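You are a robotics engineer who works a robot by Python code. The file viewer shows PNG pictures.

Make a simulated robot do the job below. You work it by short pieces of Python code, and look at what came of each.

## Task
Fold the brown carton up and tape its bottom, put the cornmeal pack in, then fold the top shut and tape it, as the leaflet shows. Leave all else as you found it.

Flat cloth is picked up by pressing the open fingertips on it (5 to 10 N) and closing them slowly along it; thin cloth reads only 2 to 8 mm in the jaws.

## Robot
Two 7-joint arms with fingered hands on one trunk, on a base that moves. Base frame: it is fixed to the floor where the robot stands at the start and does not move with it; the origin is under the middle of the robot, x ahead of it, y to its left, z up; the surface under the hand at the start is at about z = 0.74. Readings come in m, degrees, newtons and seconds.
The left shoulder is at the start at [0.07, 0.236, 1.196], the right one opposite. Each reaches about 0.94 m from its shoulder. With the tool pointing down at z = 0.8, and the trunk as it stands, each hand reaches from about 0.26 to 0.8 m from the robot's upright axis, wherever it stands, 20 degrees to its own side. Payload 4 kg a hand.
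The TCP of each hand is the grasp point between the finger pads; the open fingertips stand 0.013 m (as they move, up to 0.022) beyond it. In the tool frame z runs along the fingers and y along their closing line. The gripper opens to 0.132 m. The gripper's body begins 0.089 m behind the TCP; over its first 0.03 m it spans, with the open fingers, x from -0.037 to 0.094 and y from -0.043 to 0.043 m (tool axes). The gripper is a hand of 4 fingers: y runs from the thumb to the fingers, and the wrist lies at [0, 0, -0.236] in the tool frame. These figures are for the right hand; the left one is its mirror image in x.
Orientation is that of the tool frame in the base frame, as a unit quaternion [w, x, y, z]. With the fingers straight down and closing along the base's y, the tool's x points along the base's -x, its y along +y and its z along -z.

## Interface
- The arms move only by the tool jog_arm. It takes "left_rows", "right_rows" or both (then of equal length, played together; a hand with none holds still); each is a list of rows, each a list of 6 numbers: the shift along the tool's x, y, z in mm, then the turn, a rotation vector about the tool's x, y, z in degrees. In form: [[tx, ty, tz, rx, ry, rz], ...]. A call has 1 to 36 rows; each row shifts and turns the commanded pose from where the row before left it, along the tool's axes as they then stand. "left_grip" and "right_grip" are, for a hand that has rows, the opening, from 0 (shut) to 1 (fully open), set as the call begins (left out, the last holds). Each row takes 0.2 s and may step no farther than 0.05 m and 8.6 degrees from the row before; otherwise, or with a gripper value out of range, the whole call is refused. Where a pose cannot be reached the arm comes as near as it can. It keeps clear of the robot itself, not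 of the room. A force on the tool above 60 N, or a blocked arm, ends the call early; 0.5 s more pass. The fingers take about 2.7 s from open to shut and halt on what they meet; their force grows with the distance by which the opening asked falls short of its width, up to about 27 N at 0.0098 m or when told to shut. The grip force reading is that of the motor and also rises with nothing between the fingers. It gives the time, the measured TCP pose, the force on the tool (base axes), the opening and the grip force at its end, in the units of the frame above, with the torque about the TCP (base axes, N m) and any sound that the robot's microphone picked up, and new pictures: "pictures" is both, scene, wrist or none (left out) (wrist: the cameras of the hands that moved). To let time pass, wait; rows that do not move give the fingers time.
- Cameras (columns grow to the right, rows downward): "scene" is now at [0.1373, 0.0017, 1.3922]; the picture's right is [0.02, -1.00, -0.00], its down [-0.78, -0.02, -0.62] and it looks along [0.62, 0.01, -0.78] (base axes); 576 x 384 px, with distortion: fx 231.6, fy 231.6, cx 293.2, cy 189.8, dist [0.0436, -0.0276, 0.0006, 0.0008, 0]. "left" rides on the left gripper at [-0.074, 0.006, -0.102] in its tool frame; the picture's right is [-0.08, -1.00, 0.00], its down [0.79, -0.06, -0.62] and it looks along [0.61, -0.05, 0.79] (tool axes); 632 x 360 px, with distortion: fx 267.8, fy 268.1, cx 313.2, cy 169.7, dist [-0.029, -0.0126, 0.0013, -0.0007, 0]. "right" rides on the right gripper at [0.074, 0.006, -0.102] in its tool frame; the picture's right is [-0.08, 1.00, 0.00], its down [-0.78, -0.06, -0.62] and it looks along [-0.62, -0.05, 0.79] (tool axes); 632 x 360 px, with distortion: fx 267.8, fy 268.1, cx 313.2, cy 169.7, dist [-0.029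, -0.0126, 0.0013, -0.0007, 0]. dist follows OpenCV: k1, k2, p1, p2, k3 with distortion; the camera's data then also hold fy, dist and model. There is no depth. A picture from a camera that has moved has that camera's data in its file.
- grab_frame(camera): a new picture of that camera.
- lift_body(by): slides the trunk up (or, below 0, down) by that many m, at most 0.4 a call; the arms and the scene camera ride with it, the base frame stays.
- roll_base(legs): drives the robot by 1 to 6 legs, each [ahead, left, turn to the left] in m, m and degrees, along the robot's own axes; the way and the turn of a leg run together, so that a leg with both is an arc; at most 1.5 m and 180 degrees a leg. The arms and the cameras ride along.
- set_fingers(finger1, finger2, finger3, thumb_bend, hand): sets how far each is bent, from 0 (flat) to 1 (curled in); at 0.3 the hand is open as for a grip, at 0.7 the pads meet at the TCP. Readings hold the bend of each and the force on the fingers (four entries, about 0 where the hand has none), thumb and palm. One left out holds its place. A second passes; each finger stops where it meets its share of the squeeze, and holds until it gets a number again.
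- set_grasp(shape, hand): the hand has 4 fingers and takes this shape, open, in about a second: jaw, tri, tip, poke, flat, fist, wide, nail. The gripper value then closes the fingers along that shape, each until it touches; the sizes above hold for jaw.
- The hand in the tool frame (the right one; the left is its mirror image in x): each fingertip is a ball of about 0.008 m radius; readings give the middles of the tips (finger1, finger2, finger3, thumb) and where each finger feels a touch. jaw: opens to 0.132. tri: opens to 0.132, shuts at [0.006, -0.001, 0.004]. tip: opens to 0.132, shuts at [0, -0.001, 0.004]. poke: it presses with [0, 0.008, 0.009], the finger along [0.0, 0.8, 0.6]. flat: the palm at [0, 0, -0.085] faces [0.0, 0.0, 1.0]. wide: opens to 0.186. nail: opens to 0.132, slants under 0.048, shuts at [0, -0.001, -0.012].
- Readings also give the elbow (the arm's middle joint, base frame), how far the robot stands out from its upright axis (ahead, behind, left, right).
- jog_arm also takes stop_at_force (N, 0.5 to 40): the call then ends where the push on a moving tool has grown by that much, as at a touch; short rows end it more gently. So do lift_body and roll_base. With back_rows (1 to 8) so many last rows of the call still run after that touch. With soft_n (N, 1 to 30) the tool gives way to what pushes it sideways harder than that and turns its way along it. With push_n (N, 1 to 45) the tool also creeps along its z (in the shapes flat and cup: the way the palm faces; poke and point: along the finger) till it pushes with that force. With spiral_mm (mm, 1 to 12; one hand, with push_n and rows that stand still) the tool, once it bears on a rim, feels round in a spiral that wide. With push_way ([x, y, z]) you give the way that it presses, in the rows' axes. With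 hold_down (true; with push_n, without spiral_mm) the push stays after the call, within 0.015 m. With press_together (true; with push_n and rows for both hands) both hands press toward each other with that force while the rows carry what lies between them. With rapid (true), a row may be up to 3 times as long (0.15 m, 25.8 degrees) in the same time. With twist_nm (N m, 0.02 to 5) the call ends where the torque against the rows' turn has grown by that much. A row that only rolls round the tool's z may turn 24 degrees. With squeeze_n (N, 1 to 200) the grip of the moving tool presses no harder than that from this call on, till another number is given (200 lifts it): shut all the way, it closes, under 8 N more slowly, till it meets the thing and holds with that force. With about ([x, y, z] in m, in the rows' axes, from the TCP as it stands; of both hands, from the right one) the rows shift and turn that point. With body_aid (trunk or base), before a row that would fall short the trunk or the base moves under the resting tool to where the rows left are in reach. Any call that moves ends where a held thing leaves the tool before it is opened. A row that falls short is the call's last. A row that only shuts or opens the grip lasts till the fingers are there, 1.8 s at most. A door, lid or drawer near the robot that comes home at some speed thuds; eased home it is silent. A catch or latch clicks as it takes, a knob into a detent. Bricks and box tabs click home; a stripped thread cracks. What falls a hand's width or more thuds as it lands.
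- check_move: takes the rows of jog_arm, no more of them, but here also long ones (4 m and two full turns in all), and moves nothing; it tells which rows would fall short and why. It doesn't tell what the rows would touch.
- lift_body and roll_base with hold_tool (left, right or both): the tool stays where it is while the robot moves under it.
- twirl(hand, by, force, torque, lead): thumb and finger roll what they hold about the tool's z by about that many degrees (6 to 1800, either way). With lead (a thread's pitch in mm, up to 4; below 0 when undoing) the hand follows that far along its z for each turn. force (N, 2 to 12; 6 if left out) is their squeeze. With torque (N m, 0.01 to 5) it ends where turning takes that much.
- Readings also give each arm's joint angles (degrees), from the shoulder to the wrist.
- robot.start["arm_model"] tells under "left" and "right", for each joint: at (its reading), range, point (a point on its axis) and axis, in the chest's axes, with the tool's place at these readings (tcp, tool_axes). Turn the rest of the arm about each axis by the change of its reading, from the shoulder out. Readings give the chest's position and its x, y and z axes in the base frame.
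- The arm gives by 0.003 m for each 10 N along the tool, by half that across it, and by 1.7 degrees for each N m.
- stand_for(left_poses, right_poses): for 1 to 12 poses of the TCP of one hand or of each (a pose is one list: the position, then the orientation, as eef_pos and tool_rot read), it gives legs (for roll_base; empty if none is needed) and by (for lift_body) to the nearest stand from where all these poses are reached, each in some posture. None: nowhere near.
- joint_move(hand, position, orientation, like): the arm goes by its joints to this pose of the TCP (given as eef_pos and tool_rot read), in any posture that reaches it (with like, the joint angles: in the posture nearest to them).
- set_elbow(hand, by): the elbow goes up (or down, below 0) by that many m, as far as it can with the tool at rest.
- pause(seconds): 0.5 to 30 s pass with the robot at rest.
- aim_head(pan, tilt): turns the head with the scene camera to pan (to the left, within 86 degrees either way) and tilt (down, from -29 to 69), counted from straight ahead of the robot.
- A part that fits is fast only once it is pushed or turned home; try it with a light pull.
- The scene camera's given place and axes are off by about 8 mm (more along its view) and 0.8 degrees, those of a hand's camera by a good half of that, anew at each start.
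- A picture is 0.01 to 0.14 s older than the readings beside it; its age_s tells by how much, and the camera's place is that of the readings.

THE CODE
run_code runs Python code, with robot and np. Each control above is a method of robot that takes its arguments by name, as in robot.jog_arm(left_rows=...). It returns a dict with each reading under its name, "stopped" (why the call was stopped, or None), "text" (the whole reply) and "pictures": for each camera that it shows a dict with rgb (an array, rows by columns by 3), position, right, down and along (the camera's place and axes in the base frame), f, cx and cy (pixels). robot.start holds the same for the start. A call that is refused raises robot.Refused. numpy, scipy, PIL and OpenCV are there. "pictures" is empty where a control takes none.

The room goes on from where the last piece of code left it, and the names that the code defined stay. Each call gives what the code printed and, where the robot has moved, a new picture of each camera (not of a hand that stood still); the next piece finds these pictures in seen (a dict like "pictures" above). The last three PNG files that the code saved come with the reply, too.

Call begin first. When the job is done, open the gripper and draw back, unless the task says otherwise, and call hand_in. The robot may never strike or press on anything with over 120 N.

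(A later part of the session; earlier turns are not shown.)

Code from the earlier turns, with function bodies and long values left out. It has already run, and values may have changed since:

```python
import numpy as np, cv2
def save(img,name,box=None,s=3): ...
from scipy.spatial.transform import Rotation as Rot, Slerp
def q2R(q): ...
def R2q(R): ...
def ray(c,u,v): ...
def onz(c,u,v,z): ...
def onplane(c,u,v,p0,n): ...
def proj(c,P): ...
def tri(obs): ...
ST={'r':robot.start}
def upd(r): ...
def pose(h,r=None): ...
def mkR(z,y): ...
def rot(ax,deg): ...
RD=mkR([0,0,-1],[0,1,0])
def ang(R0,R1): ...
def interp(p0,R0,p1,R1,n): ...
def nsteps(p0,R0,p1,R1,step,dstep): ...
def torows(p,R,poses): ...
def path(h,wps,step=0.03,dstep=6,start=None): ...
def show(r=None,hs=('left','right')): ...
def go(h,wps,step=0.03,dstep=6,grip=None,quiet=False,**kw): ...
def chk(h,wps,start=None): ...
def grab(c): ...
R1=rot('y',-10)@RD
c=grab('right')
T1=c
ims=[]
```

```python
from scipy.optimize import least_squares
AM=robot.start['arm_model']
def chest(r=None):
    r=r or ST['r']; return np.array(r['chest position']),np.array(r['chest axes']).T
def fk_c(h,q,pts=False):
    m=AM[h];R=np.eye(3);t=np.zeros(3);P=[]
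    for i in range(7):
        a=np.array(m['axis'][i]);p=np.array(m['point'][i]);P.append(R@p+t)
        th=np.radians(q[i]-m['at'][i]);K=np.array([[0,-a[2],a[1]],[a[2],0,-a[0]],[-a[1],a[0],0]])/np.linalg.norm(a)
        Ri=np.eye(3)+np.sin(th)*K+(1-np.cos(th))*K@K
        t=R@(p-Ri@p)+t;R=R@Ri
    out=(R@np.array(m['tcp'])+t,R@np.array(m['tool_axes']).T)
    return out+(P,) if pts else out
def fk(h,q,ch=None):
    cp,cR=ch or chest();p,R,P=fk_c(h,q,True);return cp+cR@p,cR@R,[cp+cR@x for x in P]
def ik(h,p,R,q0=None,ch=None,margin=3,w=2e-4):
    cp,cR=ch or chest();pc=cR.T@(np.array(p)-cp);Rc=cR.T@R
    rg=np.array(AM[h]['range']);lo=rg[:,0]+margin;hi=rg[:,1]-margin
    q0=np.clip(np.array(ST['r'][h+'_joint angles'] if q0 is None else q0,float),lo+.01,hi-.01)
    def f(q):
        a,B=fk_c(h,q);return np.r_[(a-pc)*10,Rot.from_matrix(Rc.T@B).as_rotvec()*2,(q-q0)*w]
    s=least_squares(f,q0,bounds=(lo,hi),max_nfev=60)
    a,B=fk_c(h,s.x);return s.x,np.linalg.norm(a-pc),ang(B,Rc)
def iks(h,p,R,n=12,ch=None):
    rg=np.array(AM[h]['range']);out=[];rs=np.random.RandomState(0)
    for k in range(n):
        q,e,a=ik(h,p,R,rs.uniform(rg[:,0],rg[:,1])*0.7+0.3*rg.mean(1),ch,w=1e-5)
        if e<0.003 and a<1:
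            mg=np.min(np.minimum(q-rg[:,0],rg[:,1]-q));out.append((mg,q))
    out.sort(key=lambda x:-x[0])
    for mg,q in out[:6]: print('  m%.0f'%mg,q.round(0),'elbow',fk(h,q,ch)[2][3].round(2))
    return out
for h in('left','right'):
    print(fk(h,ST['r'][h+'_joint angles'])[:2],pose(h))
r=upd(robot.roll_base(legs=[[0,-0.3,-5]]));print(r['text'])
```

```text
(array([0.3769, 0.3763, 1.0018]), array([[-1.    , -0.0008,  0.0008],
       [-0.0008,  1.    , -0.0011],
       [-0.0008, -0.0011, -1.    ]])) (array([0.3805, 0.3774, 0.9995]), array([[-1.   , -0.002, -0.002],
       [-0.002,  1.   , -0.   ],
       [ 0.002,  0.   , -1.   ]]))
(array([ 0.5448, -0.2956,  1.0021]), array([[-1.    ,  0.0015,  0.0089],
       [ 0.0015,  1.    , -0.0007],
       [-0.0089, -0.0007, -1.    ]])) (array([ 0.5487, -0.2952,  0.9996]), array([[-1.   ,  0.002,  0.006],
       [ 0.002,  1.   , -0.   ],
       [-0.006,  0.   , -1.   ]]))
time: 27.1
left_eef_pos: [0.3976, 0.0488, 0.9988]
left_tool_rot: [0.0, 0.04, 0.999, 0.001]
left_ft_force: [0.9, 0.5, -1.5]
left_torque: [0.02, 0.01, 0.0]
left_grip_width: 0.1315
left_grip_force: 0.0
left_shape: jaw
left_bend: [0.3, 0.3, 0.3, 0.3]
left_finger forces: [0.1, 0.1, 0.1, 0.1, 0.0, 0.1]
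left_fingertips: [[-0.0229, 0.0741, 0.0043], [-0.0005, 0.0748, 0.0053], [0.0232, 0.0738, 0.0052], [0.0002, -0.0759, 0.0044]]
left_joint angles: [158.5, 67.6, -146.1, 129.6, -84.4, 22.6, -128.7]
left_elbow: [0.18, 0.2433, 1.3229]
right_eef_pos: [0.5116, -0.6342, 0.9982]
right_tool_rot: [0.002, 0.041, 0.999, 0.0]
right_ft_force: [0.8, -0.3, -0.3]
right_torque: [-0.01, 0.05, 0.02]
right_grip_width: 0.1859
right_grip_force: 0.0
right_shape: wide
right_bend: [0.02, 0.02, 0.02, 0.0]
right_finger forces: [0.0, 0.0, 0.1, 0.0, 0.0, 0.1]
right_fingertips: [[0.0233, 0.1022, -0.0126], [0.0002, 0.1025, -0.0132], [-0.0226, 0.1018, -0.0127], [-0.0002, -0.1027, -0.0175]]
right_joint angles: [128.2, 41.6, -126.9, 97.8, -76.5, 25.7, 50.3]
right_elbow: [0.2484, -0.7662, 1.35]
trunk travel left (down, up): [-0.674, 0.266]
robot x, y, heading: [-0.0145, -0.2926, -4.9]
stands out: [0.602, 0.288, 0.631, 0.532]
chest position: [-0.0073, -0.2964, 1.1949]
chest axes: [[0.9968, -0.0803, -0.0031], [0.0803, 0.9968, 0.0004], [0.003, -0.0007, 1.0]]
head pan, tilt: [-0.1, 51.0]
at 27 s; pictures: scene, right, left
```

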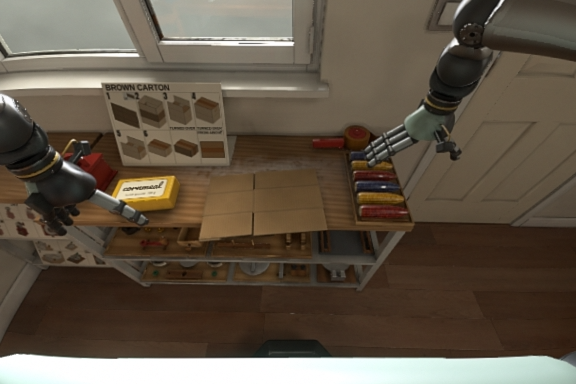

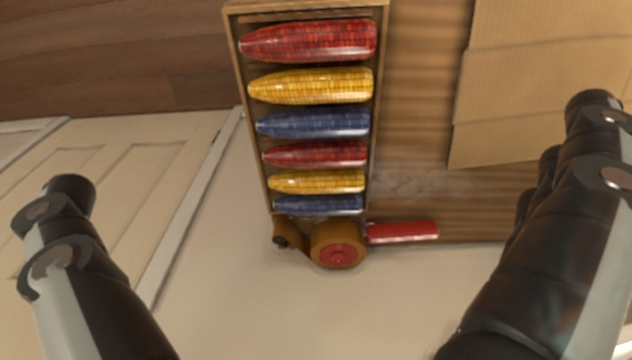

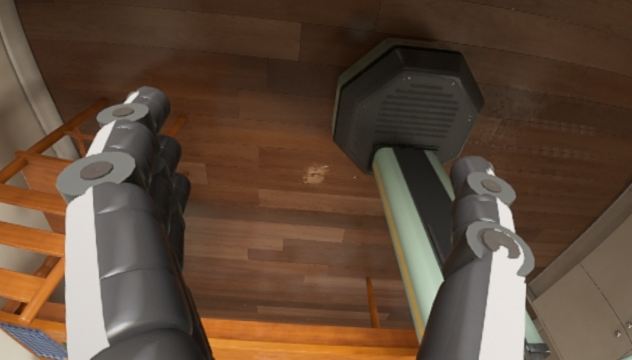

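```python
r=upd(robot.roll_base(legs=[[0.12,-0.17,0]]));print(r['robot x, y, heading'])
def flip(c): return np.ascontiguousarray(c['rgb'][::-1,::-1])
R1=rot('z',-5)@rot('y',5)@RD
chk('right',[([0.80,-0.70,0.88],R1)])
go('right',[([0.75,-0.70,0.95],R1),([0.80,-0.70,0.87],R1)])
T2=grab('right'); save(flip(T2),'a.png',(130,40,500,300),4)
```

```text
[0.0961, -0.4795, -4.4]
right hand would fall short: row 1 (row 1: joint 3 at its end (1 is at the shoulder); short by 0.023 m and 1.0 degrees; another posture of the arm reaches the last pose; with body_aid the robot looks for a place from which the rows are in reach)
right fingertips at the last pose, as now bent (base frame): [[0.787, -0.595, 0.897], [0.809, -0.597, 0.895], [0.832, -0.599, 0.893], [0.792, -0.801, 0.899]]
R [ 0.7785 -0.6956  0.903 ] z [-0.08  0.01 -1.  ] y [0.09 1.   0.  ] F [0.0, -0.3, 0.6] w 0.1859 gf 0.0 ff [0.0, 0.1, 0.0, 0.0, 0.0, 0.1]
at 32 s; pictures: scene, right, left, a.png
```

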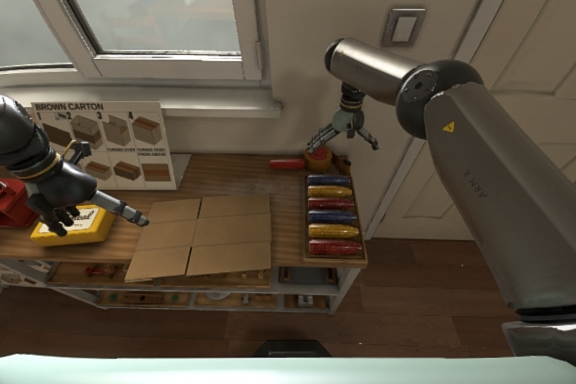

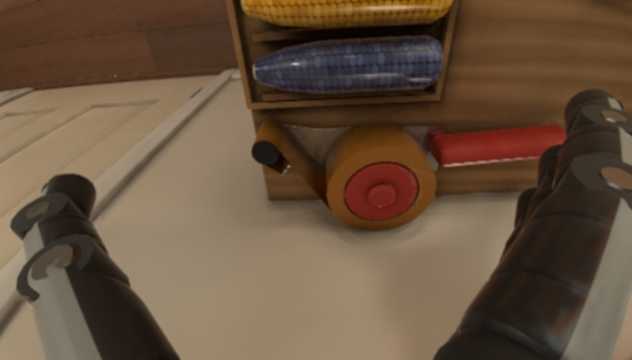

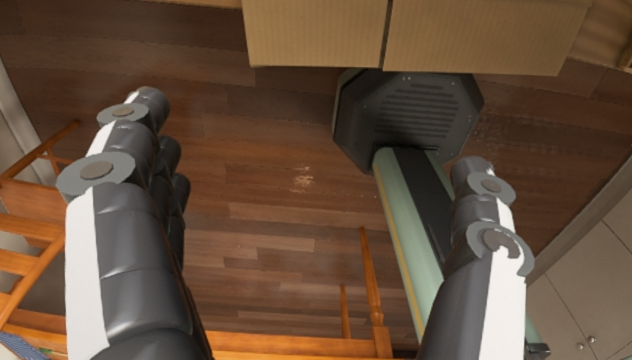

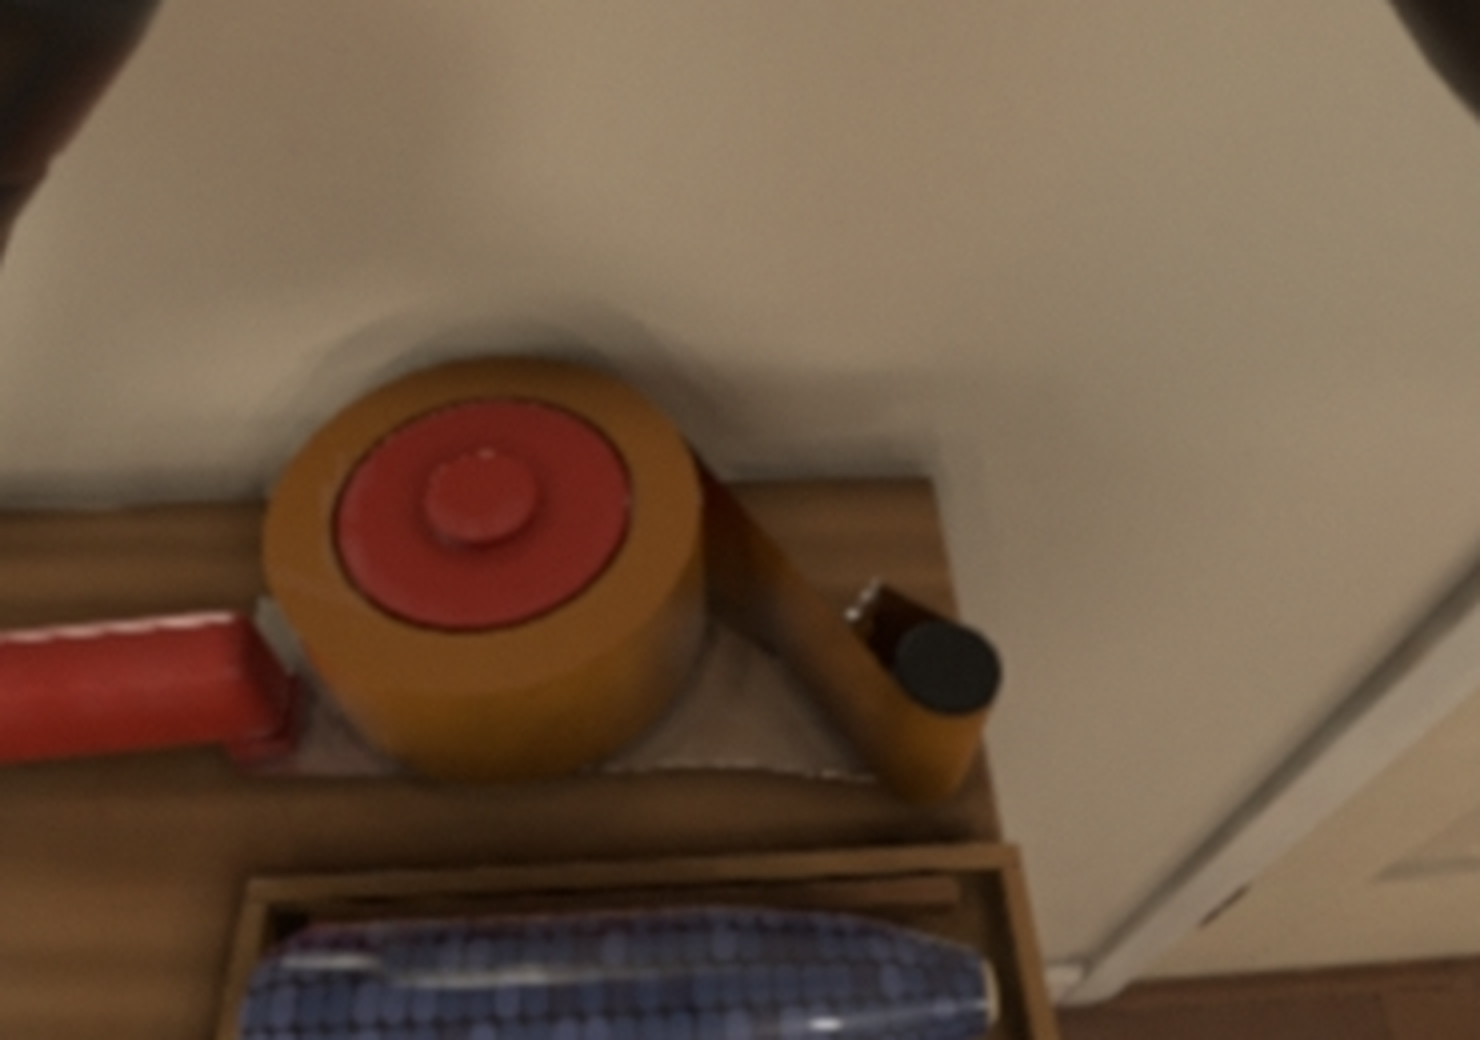

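```python
r=upd(robot.lift_body(by=0.12));show()
def camdown(hdeg,tilt=38,h='right'):
    # camera side points to heading hdeg; fingers lean by tilt toward it
    hv=rot('z',hdeg)@np.array([1.,0,0]);t=np.radians(tilt)
    z=np.array([0,0,-1.])*np.cos(t)+hv*np.sin(t);x=np.array([0,0,1.])*np.sin(t)+hv*np.cos(t)
    if h=='left':x=-x
    return np.stack([x,np.cross(z,x),z],1)
Ra=camdown(-5)
Rm=camdown(-90,0)
print(ST['r']['right_joint angles'])
iks('right',[0.86,-0.70,0.87],Ra)
chk('right',[([0.68,-0.68,1.02],Rm),([0.7,-0.68,1.0],camdown(-5,0)),([0.86,-0.70,0.9],Ra)])
Rm=camdown(90,0)
chk('right',[([0.68,-0.68,1.02],Rm),([0.7,-0.68,1.0],camdown(-5,0)),([0.86,-0.70,0.9],Ra)])
```

```text
L [ 0.5055 -0.1337  1.1188] z [ 0.  0. -1.] y [0.08 1.   0.  ] F [-0.2, 0.1, -0.2] w 0.1315 gf 0.1 ff [0.1, 0.0, 0.0, 0.1, 0.1, 0.0]
R [ 0.7792 -0.6982  1.0228] z [-0.08  0.01 -1.  ] y [0.09 1.   0.  ] F [-0.6, -0.3, -1.5] w 0.1859 gf 0.0 ff [0.1, 0.0, 0.0, 0.0, 0.0, 0.1]
[101.7, -2.6, -143.9, 32.8, -71.1, 54.2, 37.5]
  m35 [ 37.  12. -28.  66. -19. -59. 135.] elbow [ 0.37 -0.79  1.06]
  m32 [ 35.   9. -24.  67. -14. -60. 127.] elbow [ 0.37 -0.78  1.05]
  m25 [ 32.   2. -15.  67.   0. -61. 106.] elbow [ 0.36 -0.74  1.04]
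  m16 [  70.   24.  -91.   63.  -39.  -32. -156.] elbow [ 0.45 -0.86  1.2 ]
  m14 [ 31.  -9.  -4.  67.  18. -59.  78.] elbow [ 0.36 -0.68  1.04]
  m12 [ 32. -11.  -1.  66.  22. -58.  72.] elbow [ 0.36 -0.67  1.04]
every row is in reach
right fingertips at the last pose, as now bent (base frame): [[0.86, -0.802, 0.925], [0.842, -0.801, 0.911], [0.824, -0.799, 0.897], [0.858, -0.597, 0.915]]
right hand would fall short: row 2, 3 (row 2: joint 5, 7 at its end (1 is at the shoulder); short by 0.018 m and 61.0 degrees; another posture of the arm reaches the last pose; with body_aid the robot looks for a place from which the rows are in reach)
right fingertips at the last pose, as now bent (base frame): [[0.86, -0.802, 0.925], [0.842, -0.801, 0.911], [0.824, -0.799, 0.897], [0.858, -0.597, 0.915]]
at 34 s; pictures: scene, right, left
```

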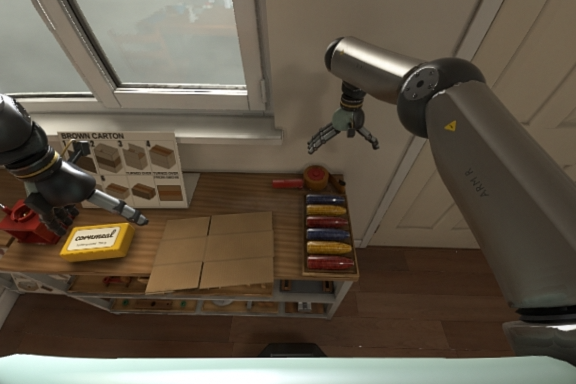

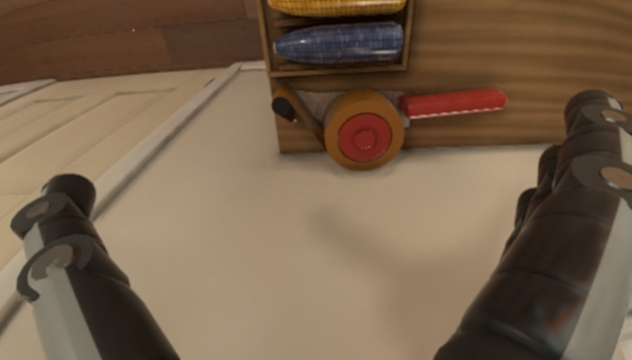

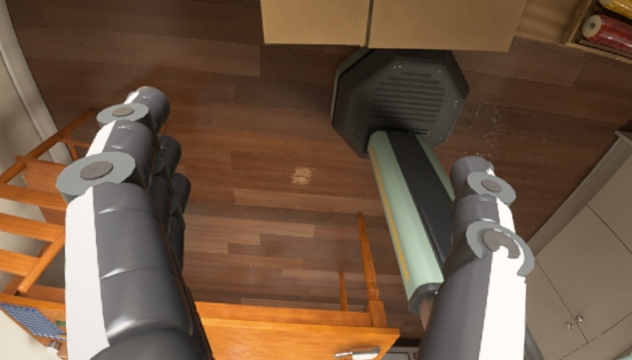

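```python
go('right',[([0.62,-0.68,1.08],None)])
q,e,a=ik('right',[0.68,-0.70,1.08],Ra,[37,12,-28,66,-19,-59,135]);print(q,e,a)
r=upd(robot.joint_move(hand='right',position=[0.68,-0.70,1.08],orientation=R2q(Ra),like=list(map(float,q))));show();print(r['right_joint angles'])
go('right',[([0.82,-0.68,0.96],Ra)])
T3=grab('right'); save(T3['rgb'],'a.png',None,2.5)
```

```text
R [ 0.6198 -0.6818  1.0814] z [-0.08  0.01 -1.  ] y [0.09 1.   0.  ] F [0.4, 0.5, 0.1] w 0.1859 gf 0.0 ff [0.1, 0.1, 0.0, 0.0, 0.0, 0.0]
[  20.2966   -1.531    -6.3995  123.1415  -13.4651 -106.1503  109.0988] 8.854457973427463e-06 0.0034551384584853373
L [ 0.5054 -0.1325  1.1192] z [ 0.  0. -1.] y [0.08 1.   0.  ] F [-0.2, 0.0, -0.1] w 0.1315 gf 0.1 ff [0.0, 0.0, 0.1, 0.1, 0.0, 0.0]
R [ 0.6793 -0.7002  1.0802] z [ 0.61 -0.05 -0.79] y [-0.08 -1.    0.  ] F [0.1, 0.6, 0.3] w 0.1859 gf 0.0 ff [0.0, 0.0, 0.0, 0.0, 0.1, 0.1]
[42.7, 30.9, -52.8, 120.5, 71.1, -113.0, 76.5]
R [ 0.8208 -0.6767  0.9593] z [ 0.61 -0.06 -0.79] y [-0.1 -1.   0. ] F [0.4, 0.1, 0.8] w 0.1859 gf 0.1 ff [0.1, 0.0, 0.0, 0.0, 0.0, 0.0]
at 43 s; pictures: scene, right, a.png
```

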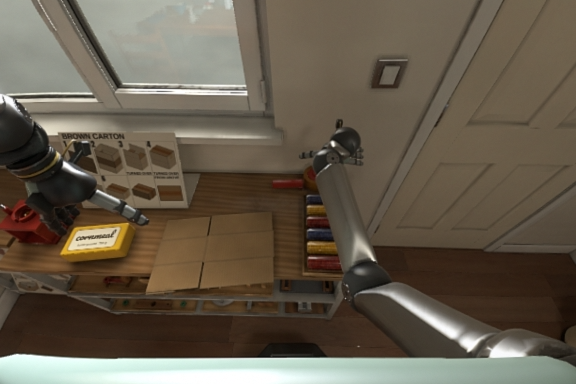

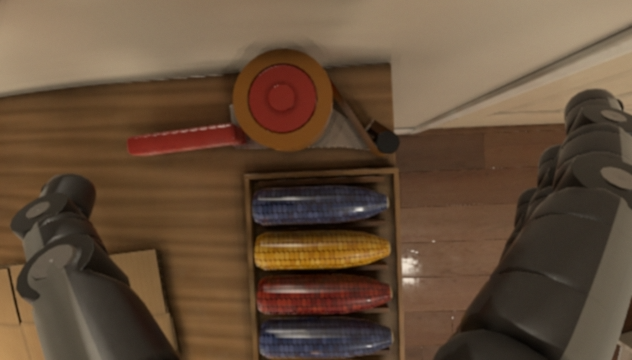

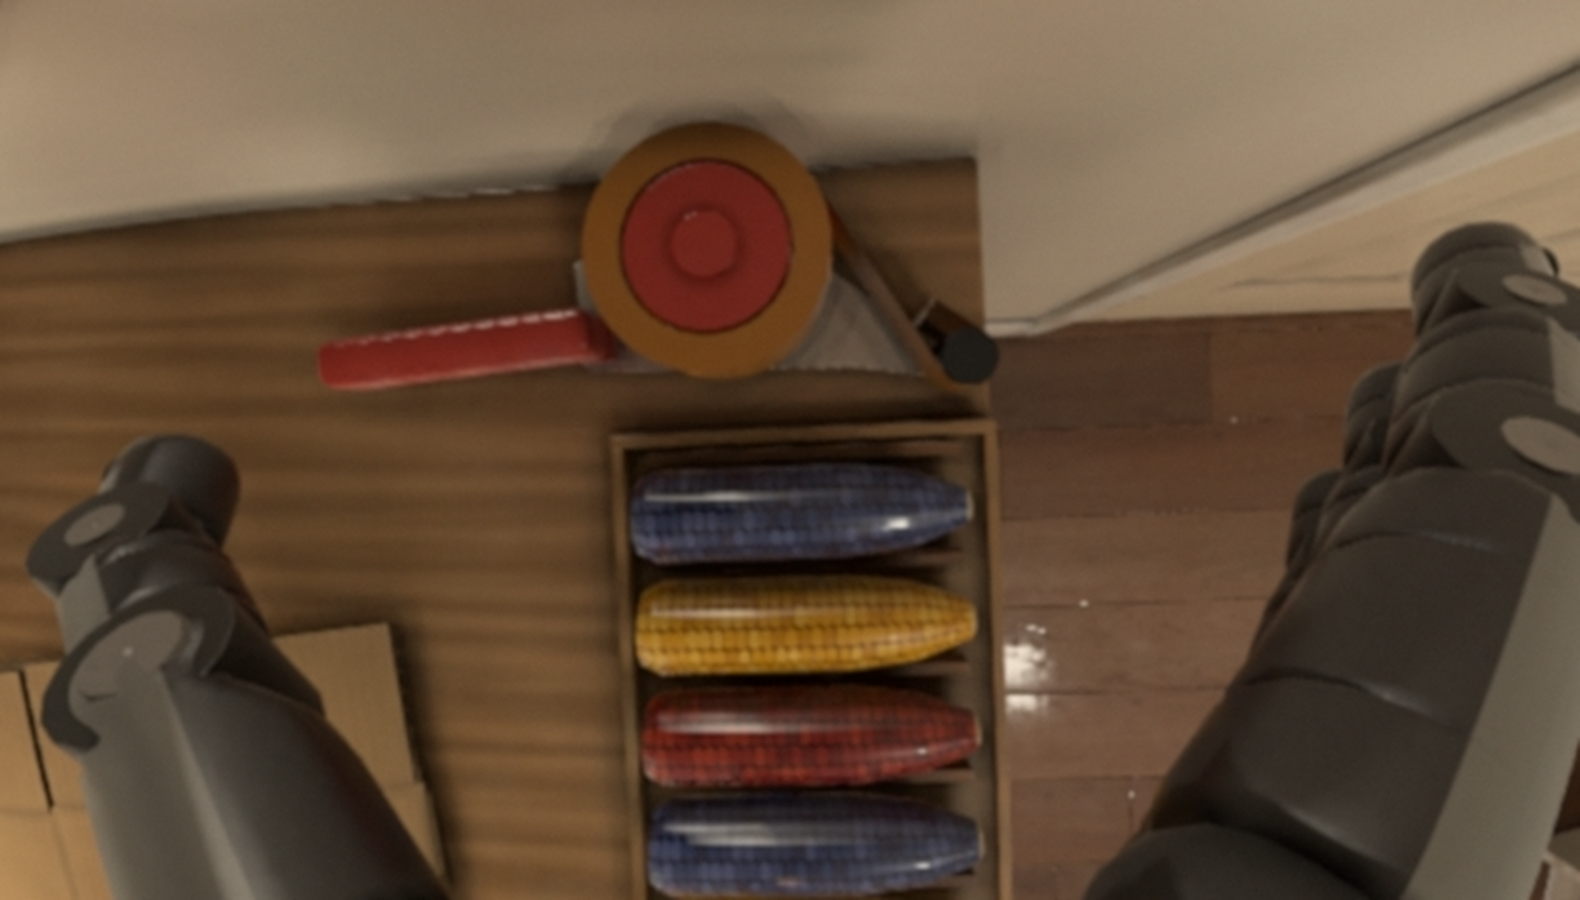

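```python
go('right',[([0.84,-0.75,0.87],Ra)])
T4=grab('right'); save(T4['rgb'],'a.png',(100,0,460,240),4)
go('right',[([0.85,-0.52,0.87],Ra)])
T5=grab('right'); save(T5['rgb'],'b.png',None,2.5)
```

```text
R [ 0.8387 -0.7559  0.8677] z [ 0.61 -0.05 -0.79] y [-0.09 -1.   -0.  ] F [0.0, -0.8, 0.4] w 0.1859 gf 0.1 ff [0.0, 0.0, 0.0, 0.1, 0.0, 0.0]
R [ 0.8514 -0.5206  0.8712] z [ 0.61 -0.05 -0.79] y [-0.08 -1.    0.  ] F [0.0, 0.1, 0.0] w 0.1859 gf 0.1 ff [0.0, 0.0, 0.0, 0.0, 0.0, 0.0]
at 47 s; pictures: scene, right, a.png, b.png
```

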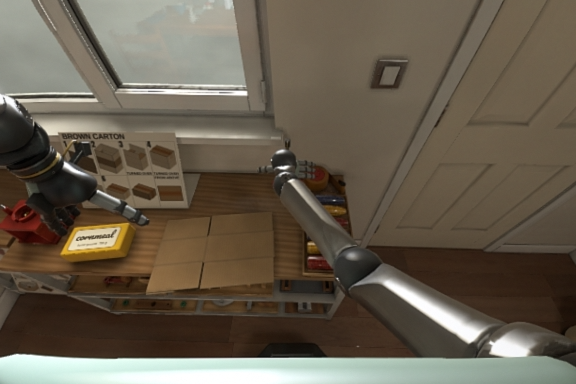

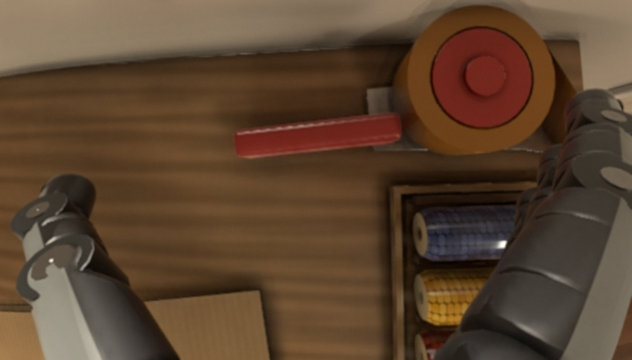

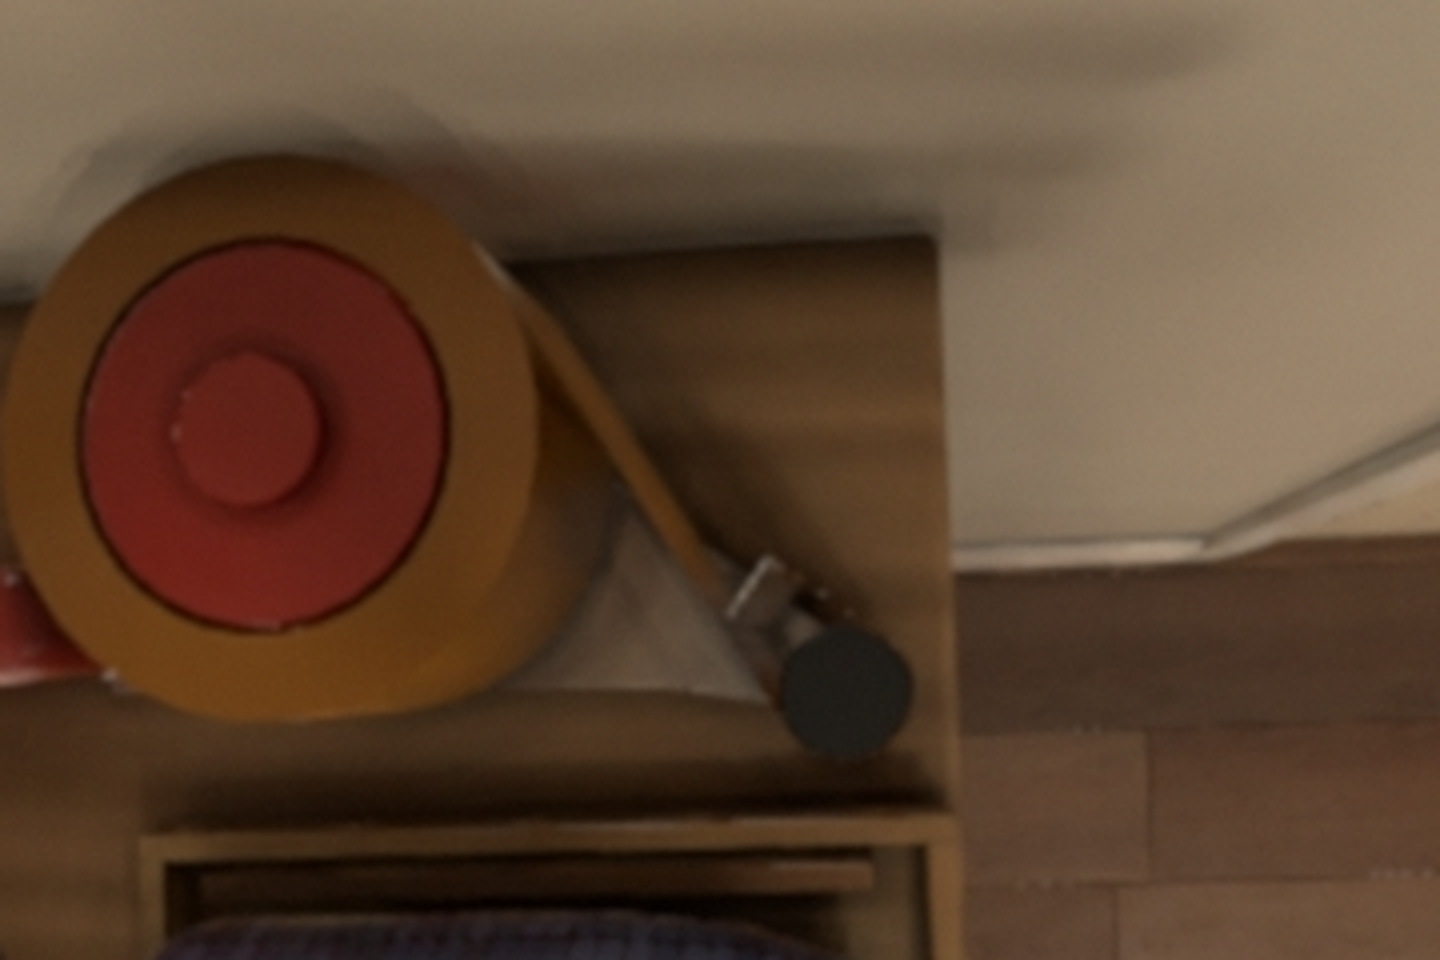

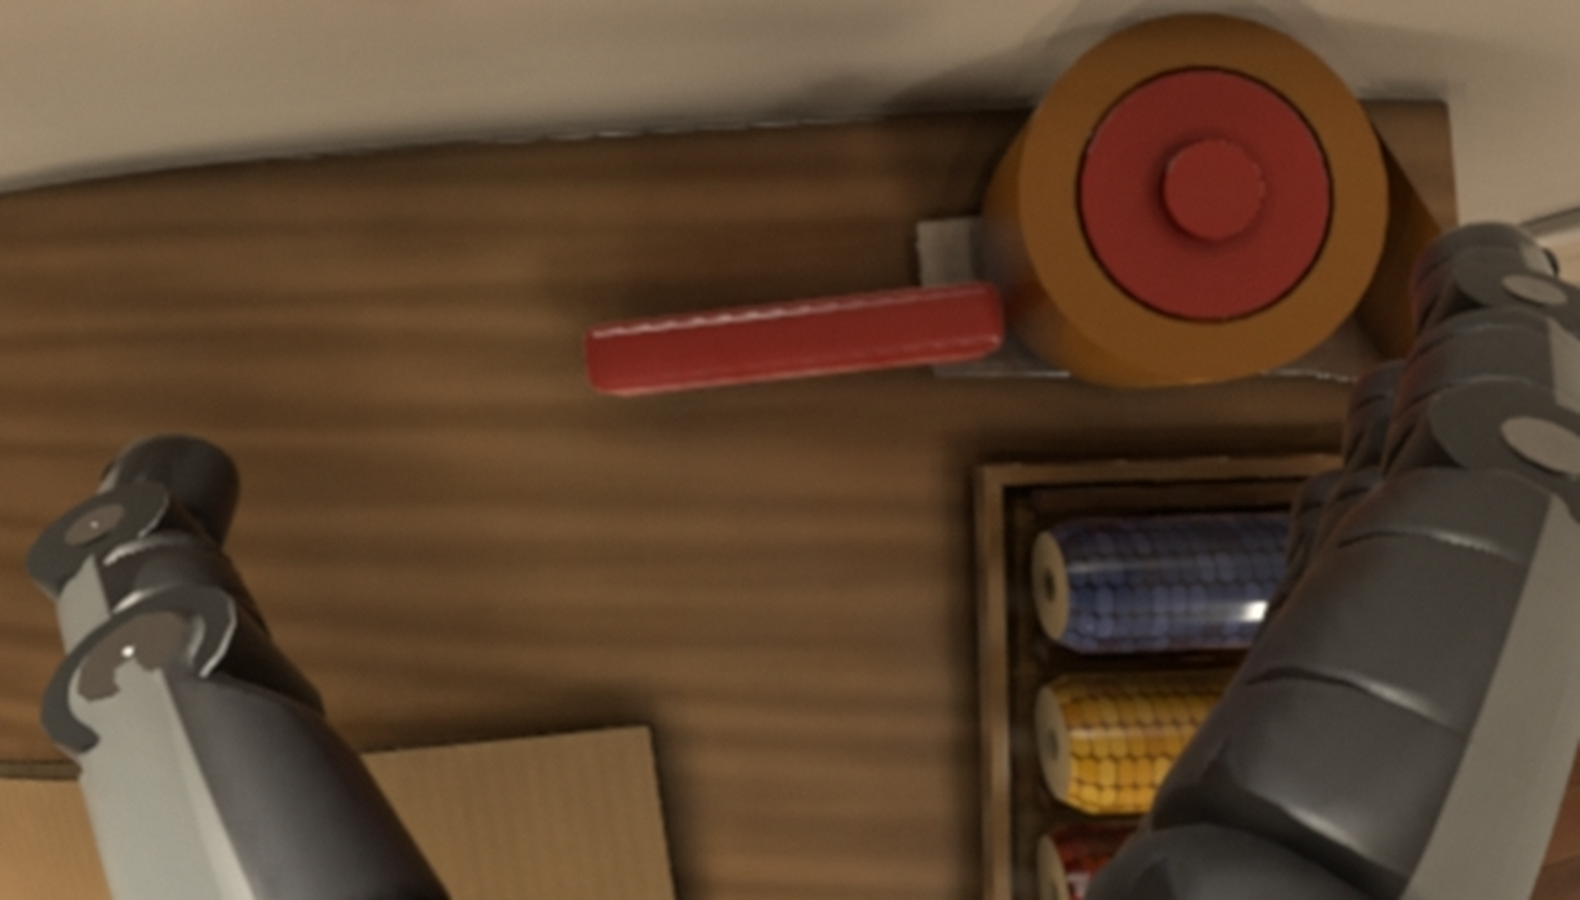

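```python
def t4(x,y): return (T4,100+x/4,y/4)
def t3(x,y): return (T3,x/2.5,y/2.5)
def t5(x,y): return (T5,x/2.5,y/2.5)
def t2(x,y): return (T2,631-(130+x/4),359-(40+y/4))
print('roller top',tri([t4(846,692),t3(970,356),t2(948,668)]))
print('knob',tri([t4(247,430),t3(704,243),t5(1214,189),t2(481,498)]))
print('hub',tri([t4(264,434),t3(707,246),t5(1205,193),t2(484,515)]))
print('shelf corner',tri([t4(934,237),t3(974,158),t5(1446,101),t2(931,478)]))
print('tray corner',tri([t4(140,838),t3(611,436),t5(977,467),t2(249,879)]))
print('blade tip',tri([t4(769,557),t3(934,299),t2(877,583)]))
print('blade root',tri([t4(728,614),t3(914,323),t2(849,615)]))
print('handle end',tri([t3(322,367),t5(589,362)]))
print('handle root',tri([t3(588,335),t5(1000,315)]))
print('carton corner',tri([t3(387,624),t5(648,727)]))
print('plate corner',tri([t3(574,263),t5(917,222)]))
for n,o in dict(r1=t4(780,692),r2=t4(912,692),ro1=t4(264,155),ro2=t4(264,722),ro3=t4(537,434)).items(): print(n,onz(*o,0.797))
for n,o in dict(h1=t5(588,329),h2=t5(598,394),h3=t5(995,283),h4=t5(1002,348)).items(): print(n,onz(*o,0.78))
```

```text
roller top (array([ 0.8341, -0.7522,  0.7907]), [0.0044, 0.0026, 0.0039])
knob (array([ 0.8985, -0.6481,  0.8022]), [0.0032, 0.002, 0.0031, 0.0064])
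hub (array([ 0.8986, -0.6482,  0.7966]), [0.0036, 0.002, 0.0038, 0.0073])
shelf corner (array([ 0.936 , -0.7841,  0.742 ]), [0.0033, 0.0023, 0.0052, 0.0081])
tray corner (array([ 0.8245, -0.5801,  0.7553]), [0.0034, 0.0025, 0.002, 0.0051])
blade tip (array([ 0.8616, -0.7413,  0.7893]), [0.0045, 0.0022, 0.0041])
blade root (array([ 0.8522, -0.7316,  0.7908]), [0.0039, 0.0018, 0.0042])
handle end (array([ 0.8801, -0.4558,  0.7825]), [0.0, 0.0])
handle root (array([ 0.8736, -0.588 ,  0.7881]), [0.0011, 0.0011])
carton corner (array([ 0.749 , -0.4503,  0.7573]), [0.0008, 0.0008])
plate corner (array([ 0.9173, -0.5743,  0.7505]), [0.0003, 0.0003])
r1 [ 0.8371 -0.7362  0.797 ]
r2 [ 0.8335 -0.7603  0.797 ]
ro1 [ 0.955 -0.652  0.797]
ro2 [ 0.8462 -0.6369  0.797 ]
ro3 [ 0.8919 -0.698   0.797 ]
h1 [ 0.8913 -0.4562  0.78  ]
h2 [ 0.8694 -0.4565  0.78  ]
h3 [ 0.8861 -0.5905  0.78  ]
h4 [ 0.8649 -0.5896  0.78  ]
at 47 s; pictures: none, as the robot has not moved
```

```python
def t1(x,y): return (T1,631-x/2.5,359-y/2.5)
def corr(c,x):
    B=np.stack([c['right'],c['down'],c['along']],1);d=dict(c)
    d['position']=np.array(c['position'])+B@x[:3];B2=B@Rot.from_rotvec(x[3:]).as_matrix()
    d['right'],d['down'],d['along']=B2[:,0],B2[:,1],B2[:,2];return d
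tracks=[[t4(846,692),t3(970,356),t2(948,668),t1(1209,557)],
[t4(247,430),t3(704,243),t5(1214,189),t2(481,498),t1(990,483)],
[t4(934,237),t3(974,158),t5(1446,101),t2(931,478),t1(1141,498)],
[t4(140,838),t3(611,436),t5(977,467),t2(249,879),t1(897,640)],
[t4(769,557),t3(934,299),t2(877,583)],
[t3(387,624),t5(648,727),t1(640,803)],[t4(957,815),t3(995,421),t2(1018,846),t1(1236,645)]]
def calib(tracks,x0=np.zeros(6)):
    def f(x):
        res=[]
        for t in tracks:
            ob=[(corr(c,x),u,v) for c,u,v in t];p,_=tri(ob)
            for c,u,v in ob: res+=list(proj(c,p)[0]-[u,v])
        return np.r_[res,x[:3]/0.004*0.7,x[3:]/0.007*0.7]
    s=least_squares(f,x0,x_scale=0.005);print('rms',np.sqrt(np.mean(f(x0*0)[:-6]**2)),'->',np.sqrt(np.mean(s.fun[:-6]**2)),s.x);return s.x
CAL={'right':calib(tracks),'left':np.zeros(6),'scene':np.zeros(6)}
for t in tracks: print(tri([(corr(c,CAL['right']),u,v) for c,u,v in t]))
go('right',[([0.72,-0.55,1.0],Ra)])
r=upd(robot.roll_base(legs=[[-0.13,0.21,0]]));print(r['robot x, y, heading']);show()
```

```text
rms 3.3871692483728295 -> 0.4793437805077526 [ 0.0049  0.0007  0.0092 -0.0077 -0.0115 -0.0021]
(array([ 0.8326, -0.7508,  0.7946]), [0.0004, 0.0007, 0.0004, 0.0002])
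(array([ 0.8964, -0.6489,  0.7974]), [0.0003, 0.0004, 0.0003, 0.0002, 0.0002])
(array([ 0.9334, -0.7821,  0.7373]), [0.0002, 0.0005, 0.001, 0.0007, 0.0006])
(array([ 0.8234, -0.5828,  0.7539]), [0.0008, 0.0008, 0.0015, 0.0011, 0.0011])
(array([ 0.8584, -0.7403,  0.7939]), [0.0004, 0.0005, 0.0002])
(array([ 0.7466, -0.4519,  0.7527]), [0.0006, 0.0005, 0.001])
(array([ 0.8026, -0.7674,  0.7544]), [0.0003, 0.0004, 0.0006, 0.0004])
R [ 0.719  -0.5461  1.0009] z [ 0.62 -0.05 -0.79] y [-0.08 -1.   -0.  ] F [-0.4, 0.2, -0.5] w 0.1859 gf 0.1 ff [0.0, 0.0, 0.0, 0.0, 0.0, 0.0]
[-0.0149, -0.2598, -4.3]
L [0.391  0.0877 1.1185] z [-0. -0. -1.] y [ 0.08  1.   -0.  ] F [-0.1, -0.6, 0.5] w 0.1315 gf 0.1 ff [0.0, 0.0, 0.0, 0.0, 0.0, 0.0]
R [ 0.6047 -0.327   1.0018] z [ 0.61 -0.05 -0.79] y [-0.08 -1.    0.  ] F [-0.8, 0.6, 0.0] w 0.1859 gf 0.1 ff [0.0, 0.1, 0.1, 0.0, 0.0, 0.0]
at 51 s; pictures: scene, right, left
```

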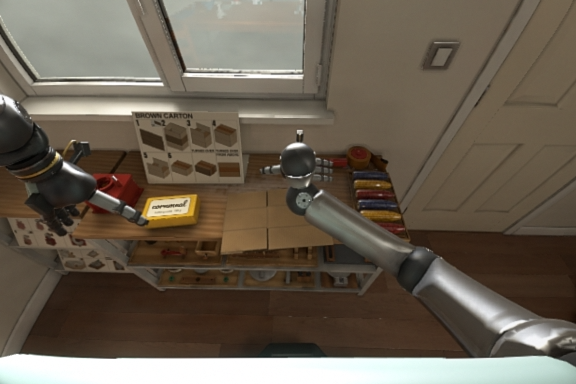

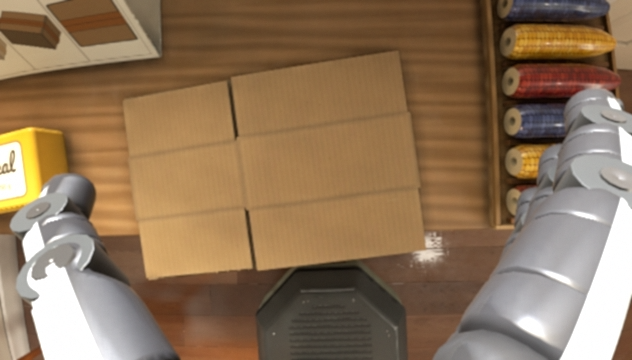

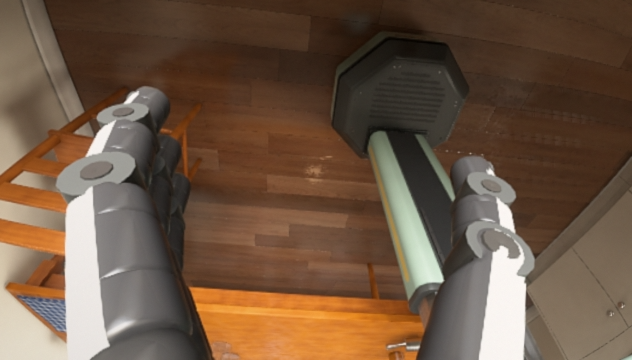

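```python
def G(n): return corr(grab(n),CAL[n])
C1=G('right'); save(C1['rgb'],'b.png',(100,30,460,300),4)
go('right',[([0.50,-0.25,1.0],Ra)])
def camfwd(hdeg,tilt,h='right'):
    # fingers lean by tilt toward heading; camera on the near/under side
    hv=rot('z',hdeg)@np.array([1.,0,0]);t=np.radians(tilt)
    z=np.array([0,0,-1.])*np.cos(t)+hv*np.sin(t);x=-(np.array([0,0,1.])*np.sin(t)+hv*np.cos(t))
    if h=='left':x=-x
    return np.stack([x,np.cross(z,x),z],1)
Rb=camfwd(0,48)
iks('right',[0.40,-0.25,0.76],Rb)
print(ST['r']['right_joint angles'])
chk('right',[([0.45,-0.27,0.95],camdown(-80,20)),([0.42,-0.27,0.90],camfwd(0,10)),([0.40,-0.25,0.76],Rb)])
chk('right',[([0.45,-0.27,0.95],camdown(80,20)),([0.42,-0.27,0.90],camfwd(0,10)),([0.40,-0.25,0.76],Rb)])
```

```text
R [ 0.4998 -0.2491  1.0012] z [ 0.61 -0.05 -0.79] y [-0.08 -1.    0.  ] F [-0.7, -0.8, -0.3] w 0.1859 gf 0.1 ff [0.1, 0.1, 0.1, 0.0, 0.0, 0.0]
  m24 [  57.    5. -123.   97.  -31.  -84.   61.] elbow [ 0.32 -0.53  1.11]
  m22 [  57.    7. -125.   99.  -15.  -85.   47.] elbow [ 0.31 -0.54  1.11]
  m21 [-15.  -2. -53.  95.  53. -31. -98.] elbow [-0.03 -0.46  0.98]
  m19 [  56.    8. -128.   99.    5.  -85.   30.] elbow [ 0.31 -0.54  1.11]
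  m19 [  2.   8. -75.  93.  65. -44. -83.] elbow [ 0.05 -0.52  0.97]
  m16 [  48.    7. -131.   94.   57.  -82.  -20.] elbow [ 0.28 -0.54  1.07]
[51.6, 11.5, -85.8, 113.0, 49.4, -109.0, 128.2]
right hand would fall short: row 1, 2, 3 (row 1: joint 6, 7 at its end (1 is at the shoulder); short by 0.052 m and 54.0 degrees; another posture of the arm reaches the last pose; with body_aid the robot looks for a place from which the rows are in reach)
right fingertips at the last pose, as now bent (base frame): [[0.377, -0.148, 0.751], [0.392, -0.148, 0.768], [0.408, -0.148, 0.785], [0.389, -0.352, 0.77]]
right hand would fall short: row 1, 2 (row 1: the arm would meet the robot's body; short by 0.007 m and 9.0 degrees; another posture of the arm reaches the last pose; with body_aid the robot looks for a place from which the rows are in reach)
right fingertips at the last pose, as now bent (base frame): [[0.377, -0.148, 0.751], [0.392, -0.148, 0.768], [0.408, -0.148, 0.785], [0.389, -0.352, 0.77]]
at 53 s; pictures: scene, right, b.png
```

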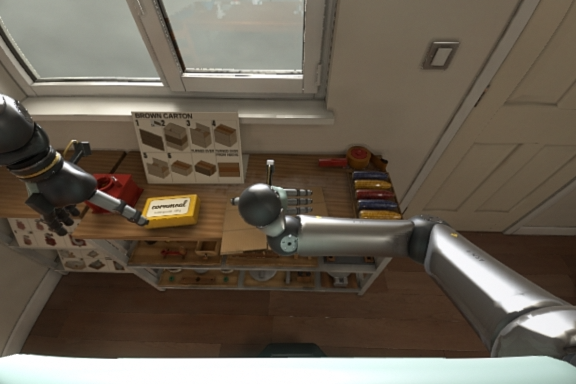

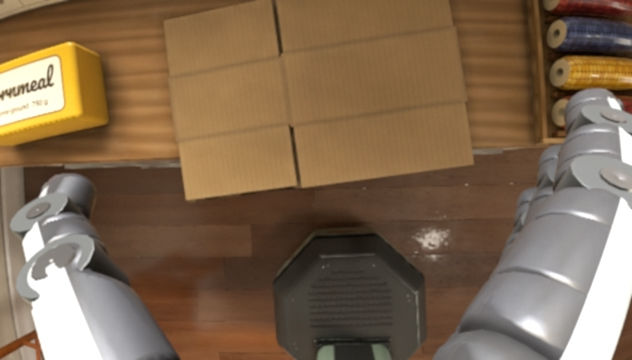

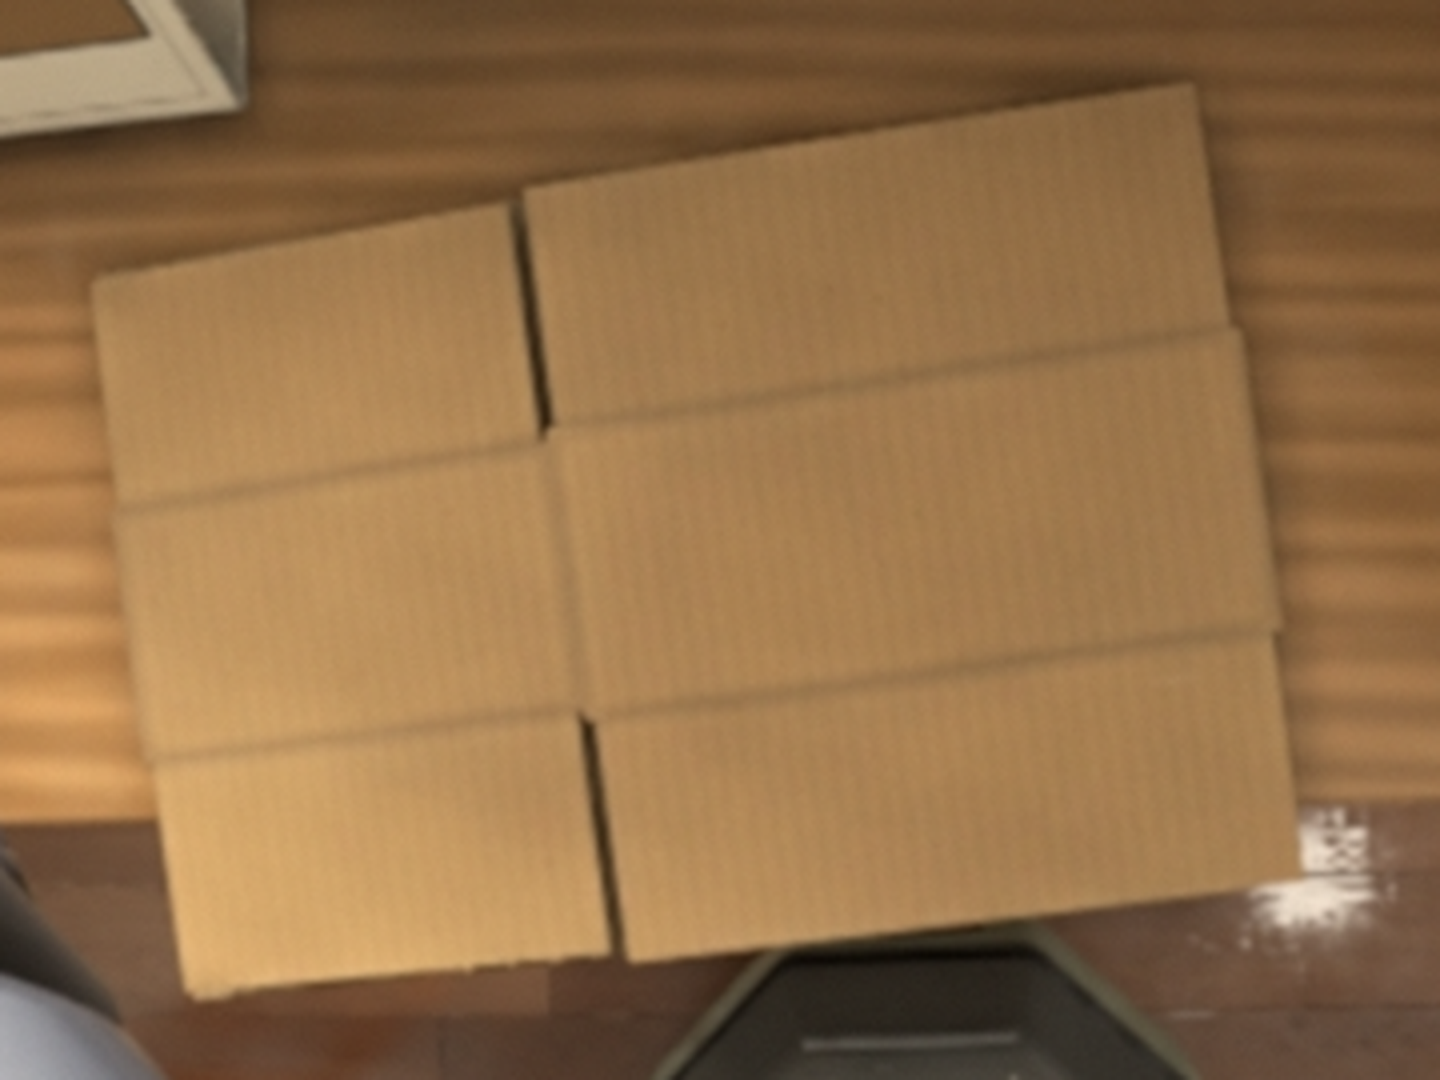

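```python
C2=G('right')
def jm(h,p,R,like=None):
    kw={}
    if like is not None:
        q,e,a=ik(h,p,R,like); kw['like']=[float(v) for v in q]
    r=upd(robot.joint_move(hand=h,position=[float(v) for v in p],orientation=[float(v) for v in R2q(R)],**kw));show(r,(h,));print('   q',r[h+'_joint angles']);return r
jm('right',[0.42,-0.25,0.93],Rb,[57,5,-123,97,-31,-84,61])
chk('right',[([0.40,-0.25,0.765],Rb)])
go('right',[([0.40,-0.25,0.765],Rb)])
C3=G('right'); save(flip(C3),'a.png',None,2.5)
```

```text
R [ 0.4195 -0.2493  0.9297] z [ 0.74  0.   -0.67] y [-0.  1. -0.] F [-0.6, 0.6, 0.5] w 0.1859 gf 0.1 ff [0.0, 0.0, 0.0, 0.0, 0.0, 0.1]
   q [42.4, 19.1, -86.6, 121.7, -26.6, -99.8, 19.4]
every row is in reach
right fingertips at the last pose, as now bent (base frame): [[0.376, -0.148, 0.757], [0.391, -0.148, 0.774], [0.407, -0.148, 0.791], [0.387, -0.352, 0.776]]
R [ 0.3993 -0.25    0.7663] z [ 0.74 -0.   -0.67] y [0.01 1.   0.  ] F [-0.5, 0.4, 0.7] w 0.1859 gf 0.1 ff [0.0, 0.0, 0.0, 0.0, 0.1, 0.0]
at 58 s; pictures: scene, right, a.png
```

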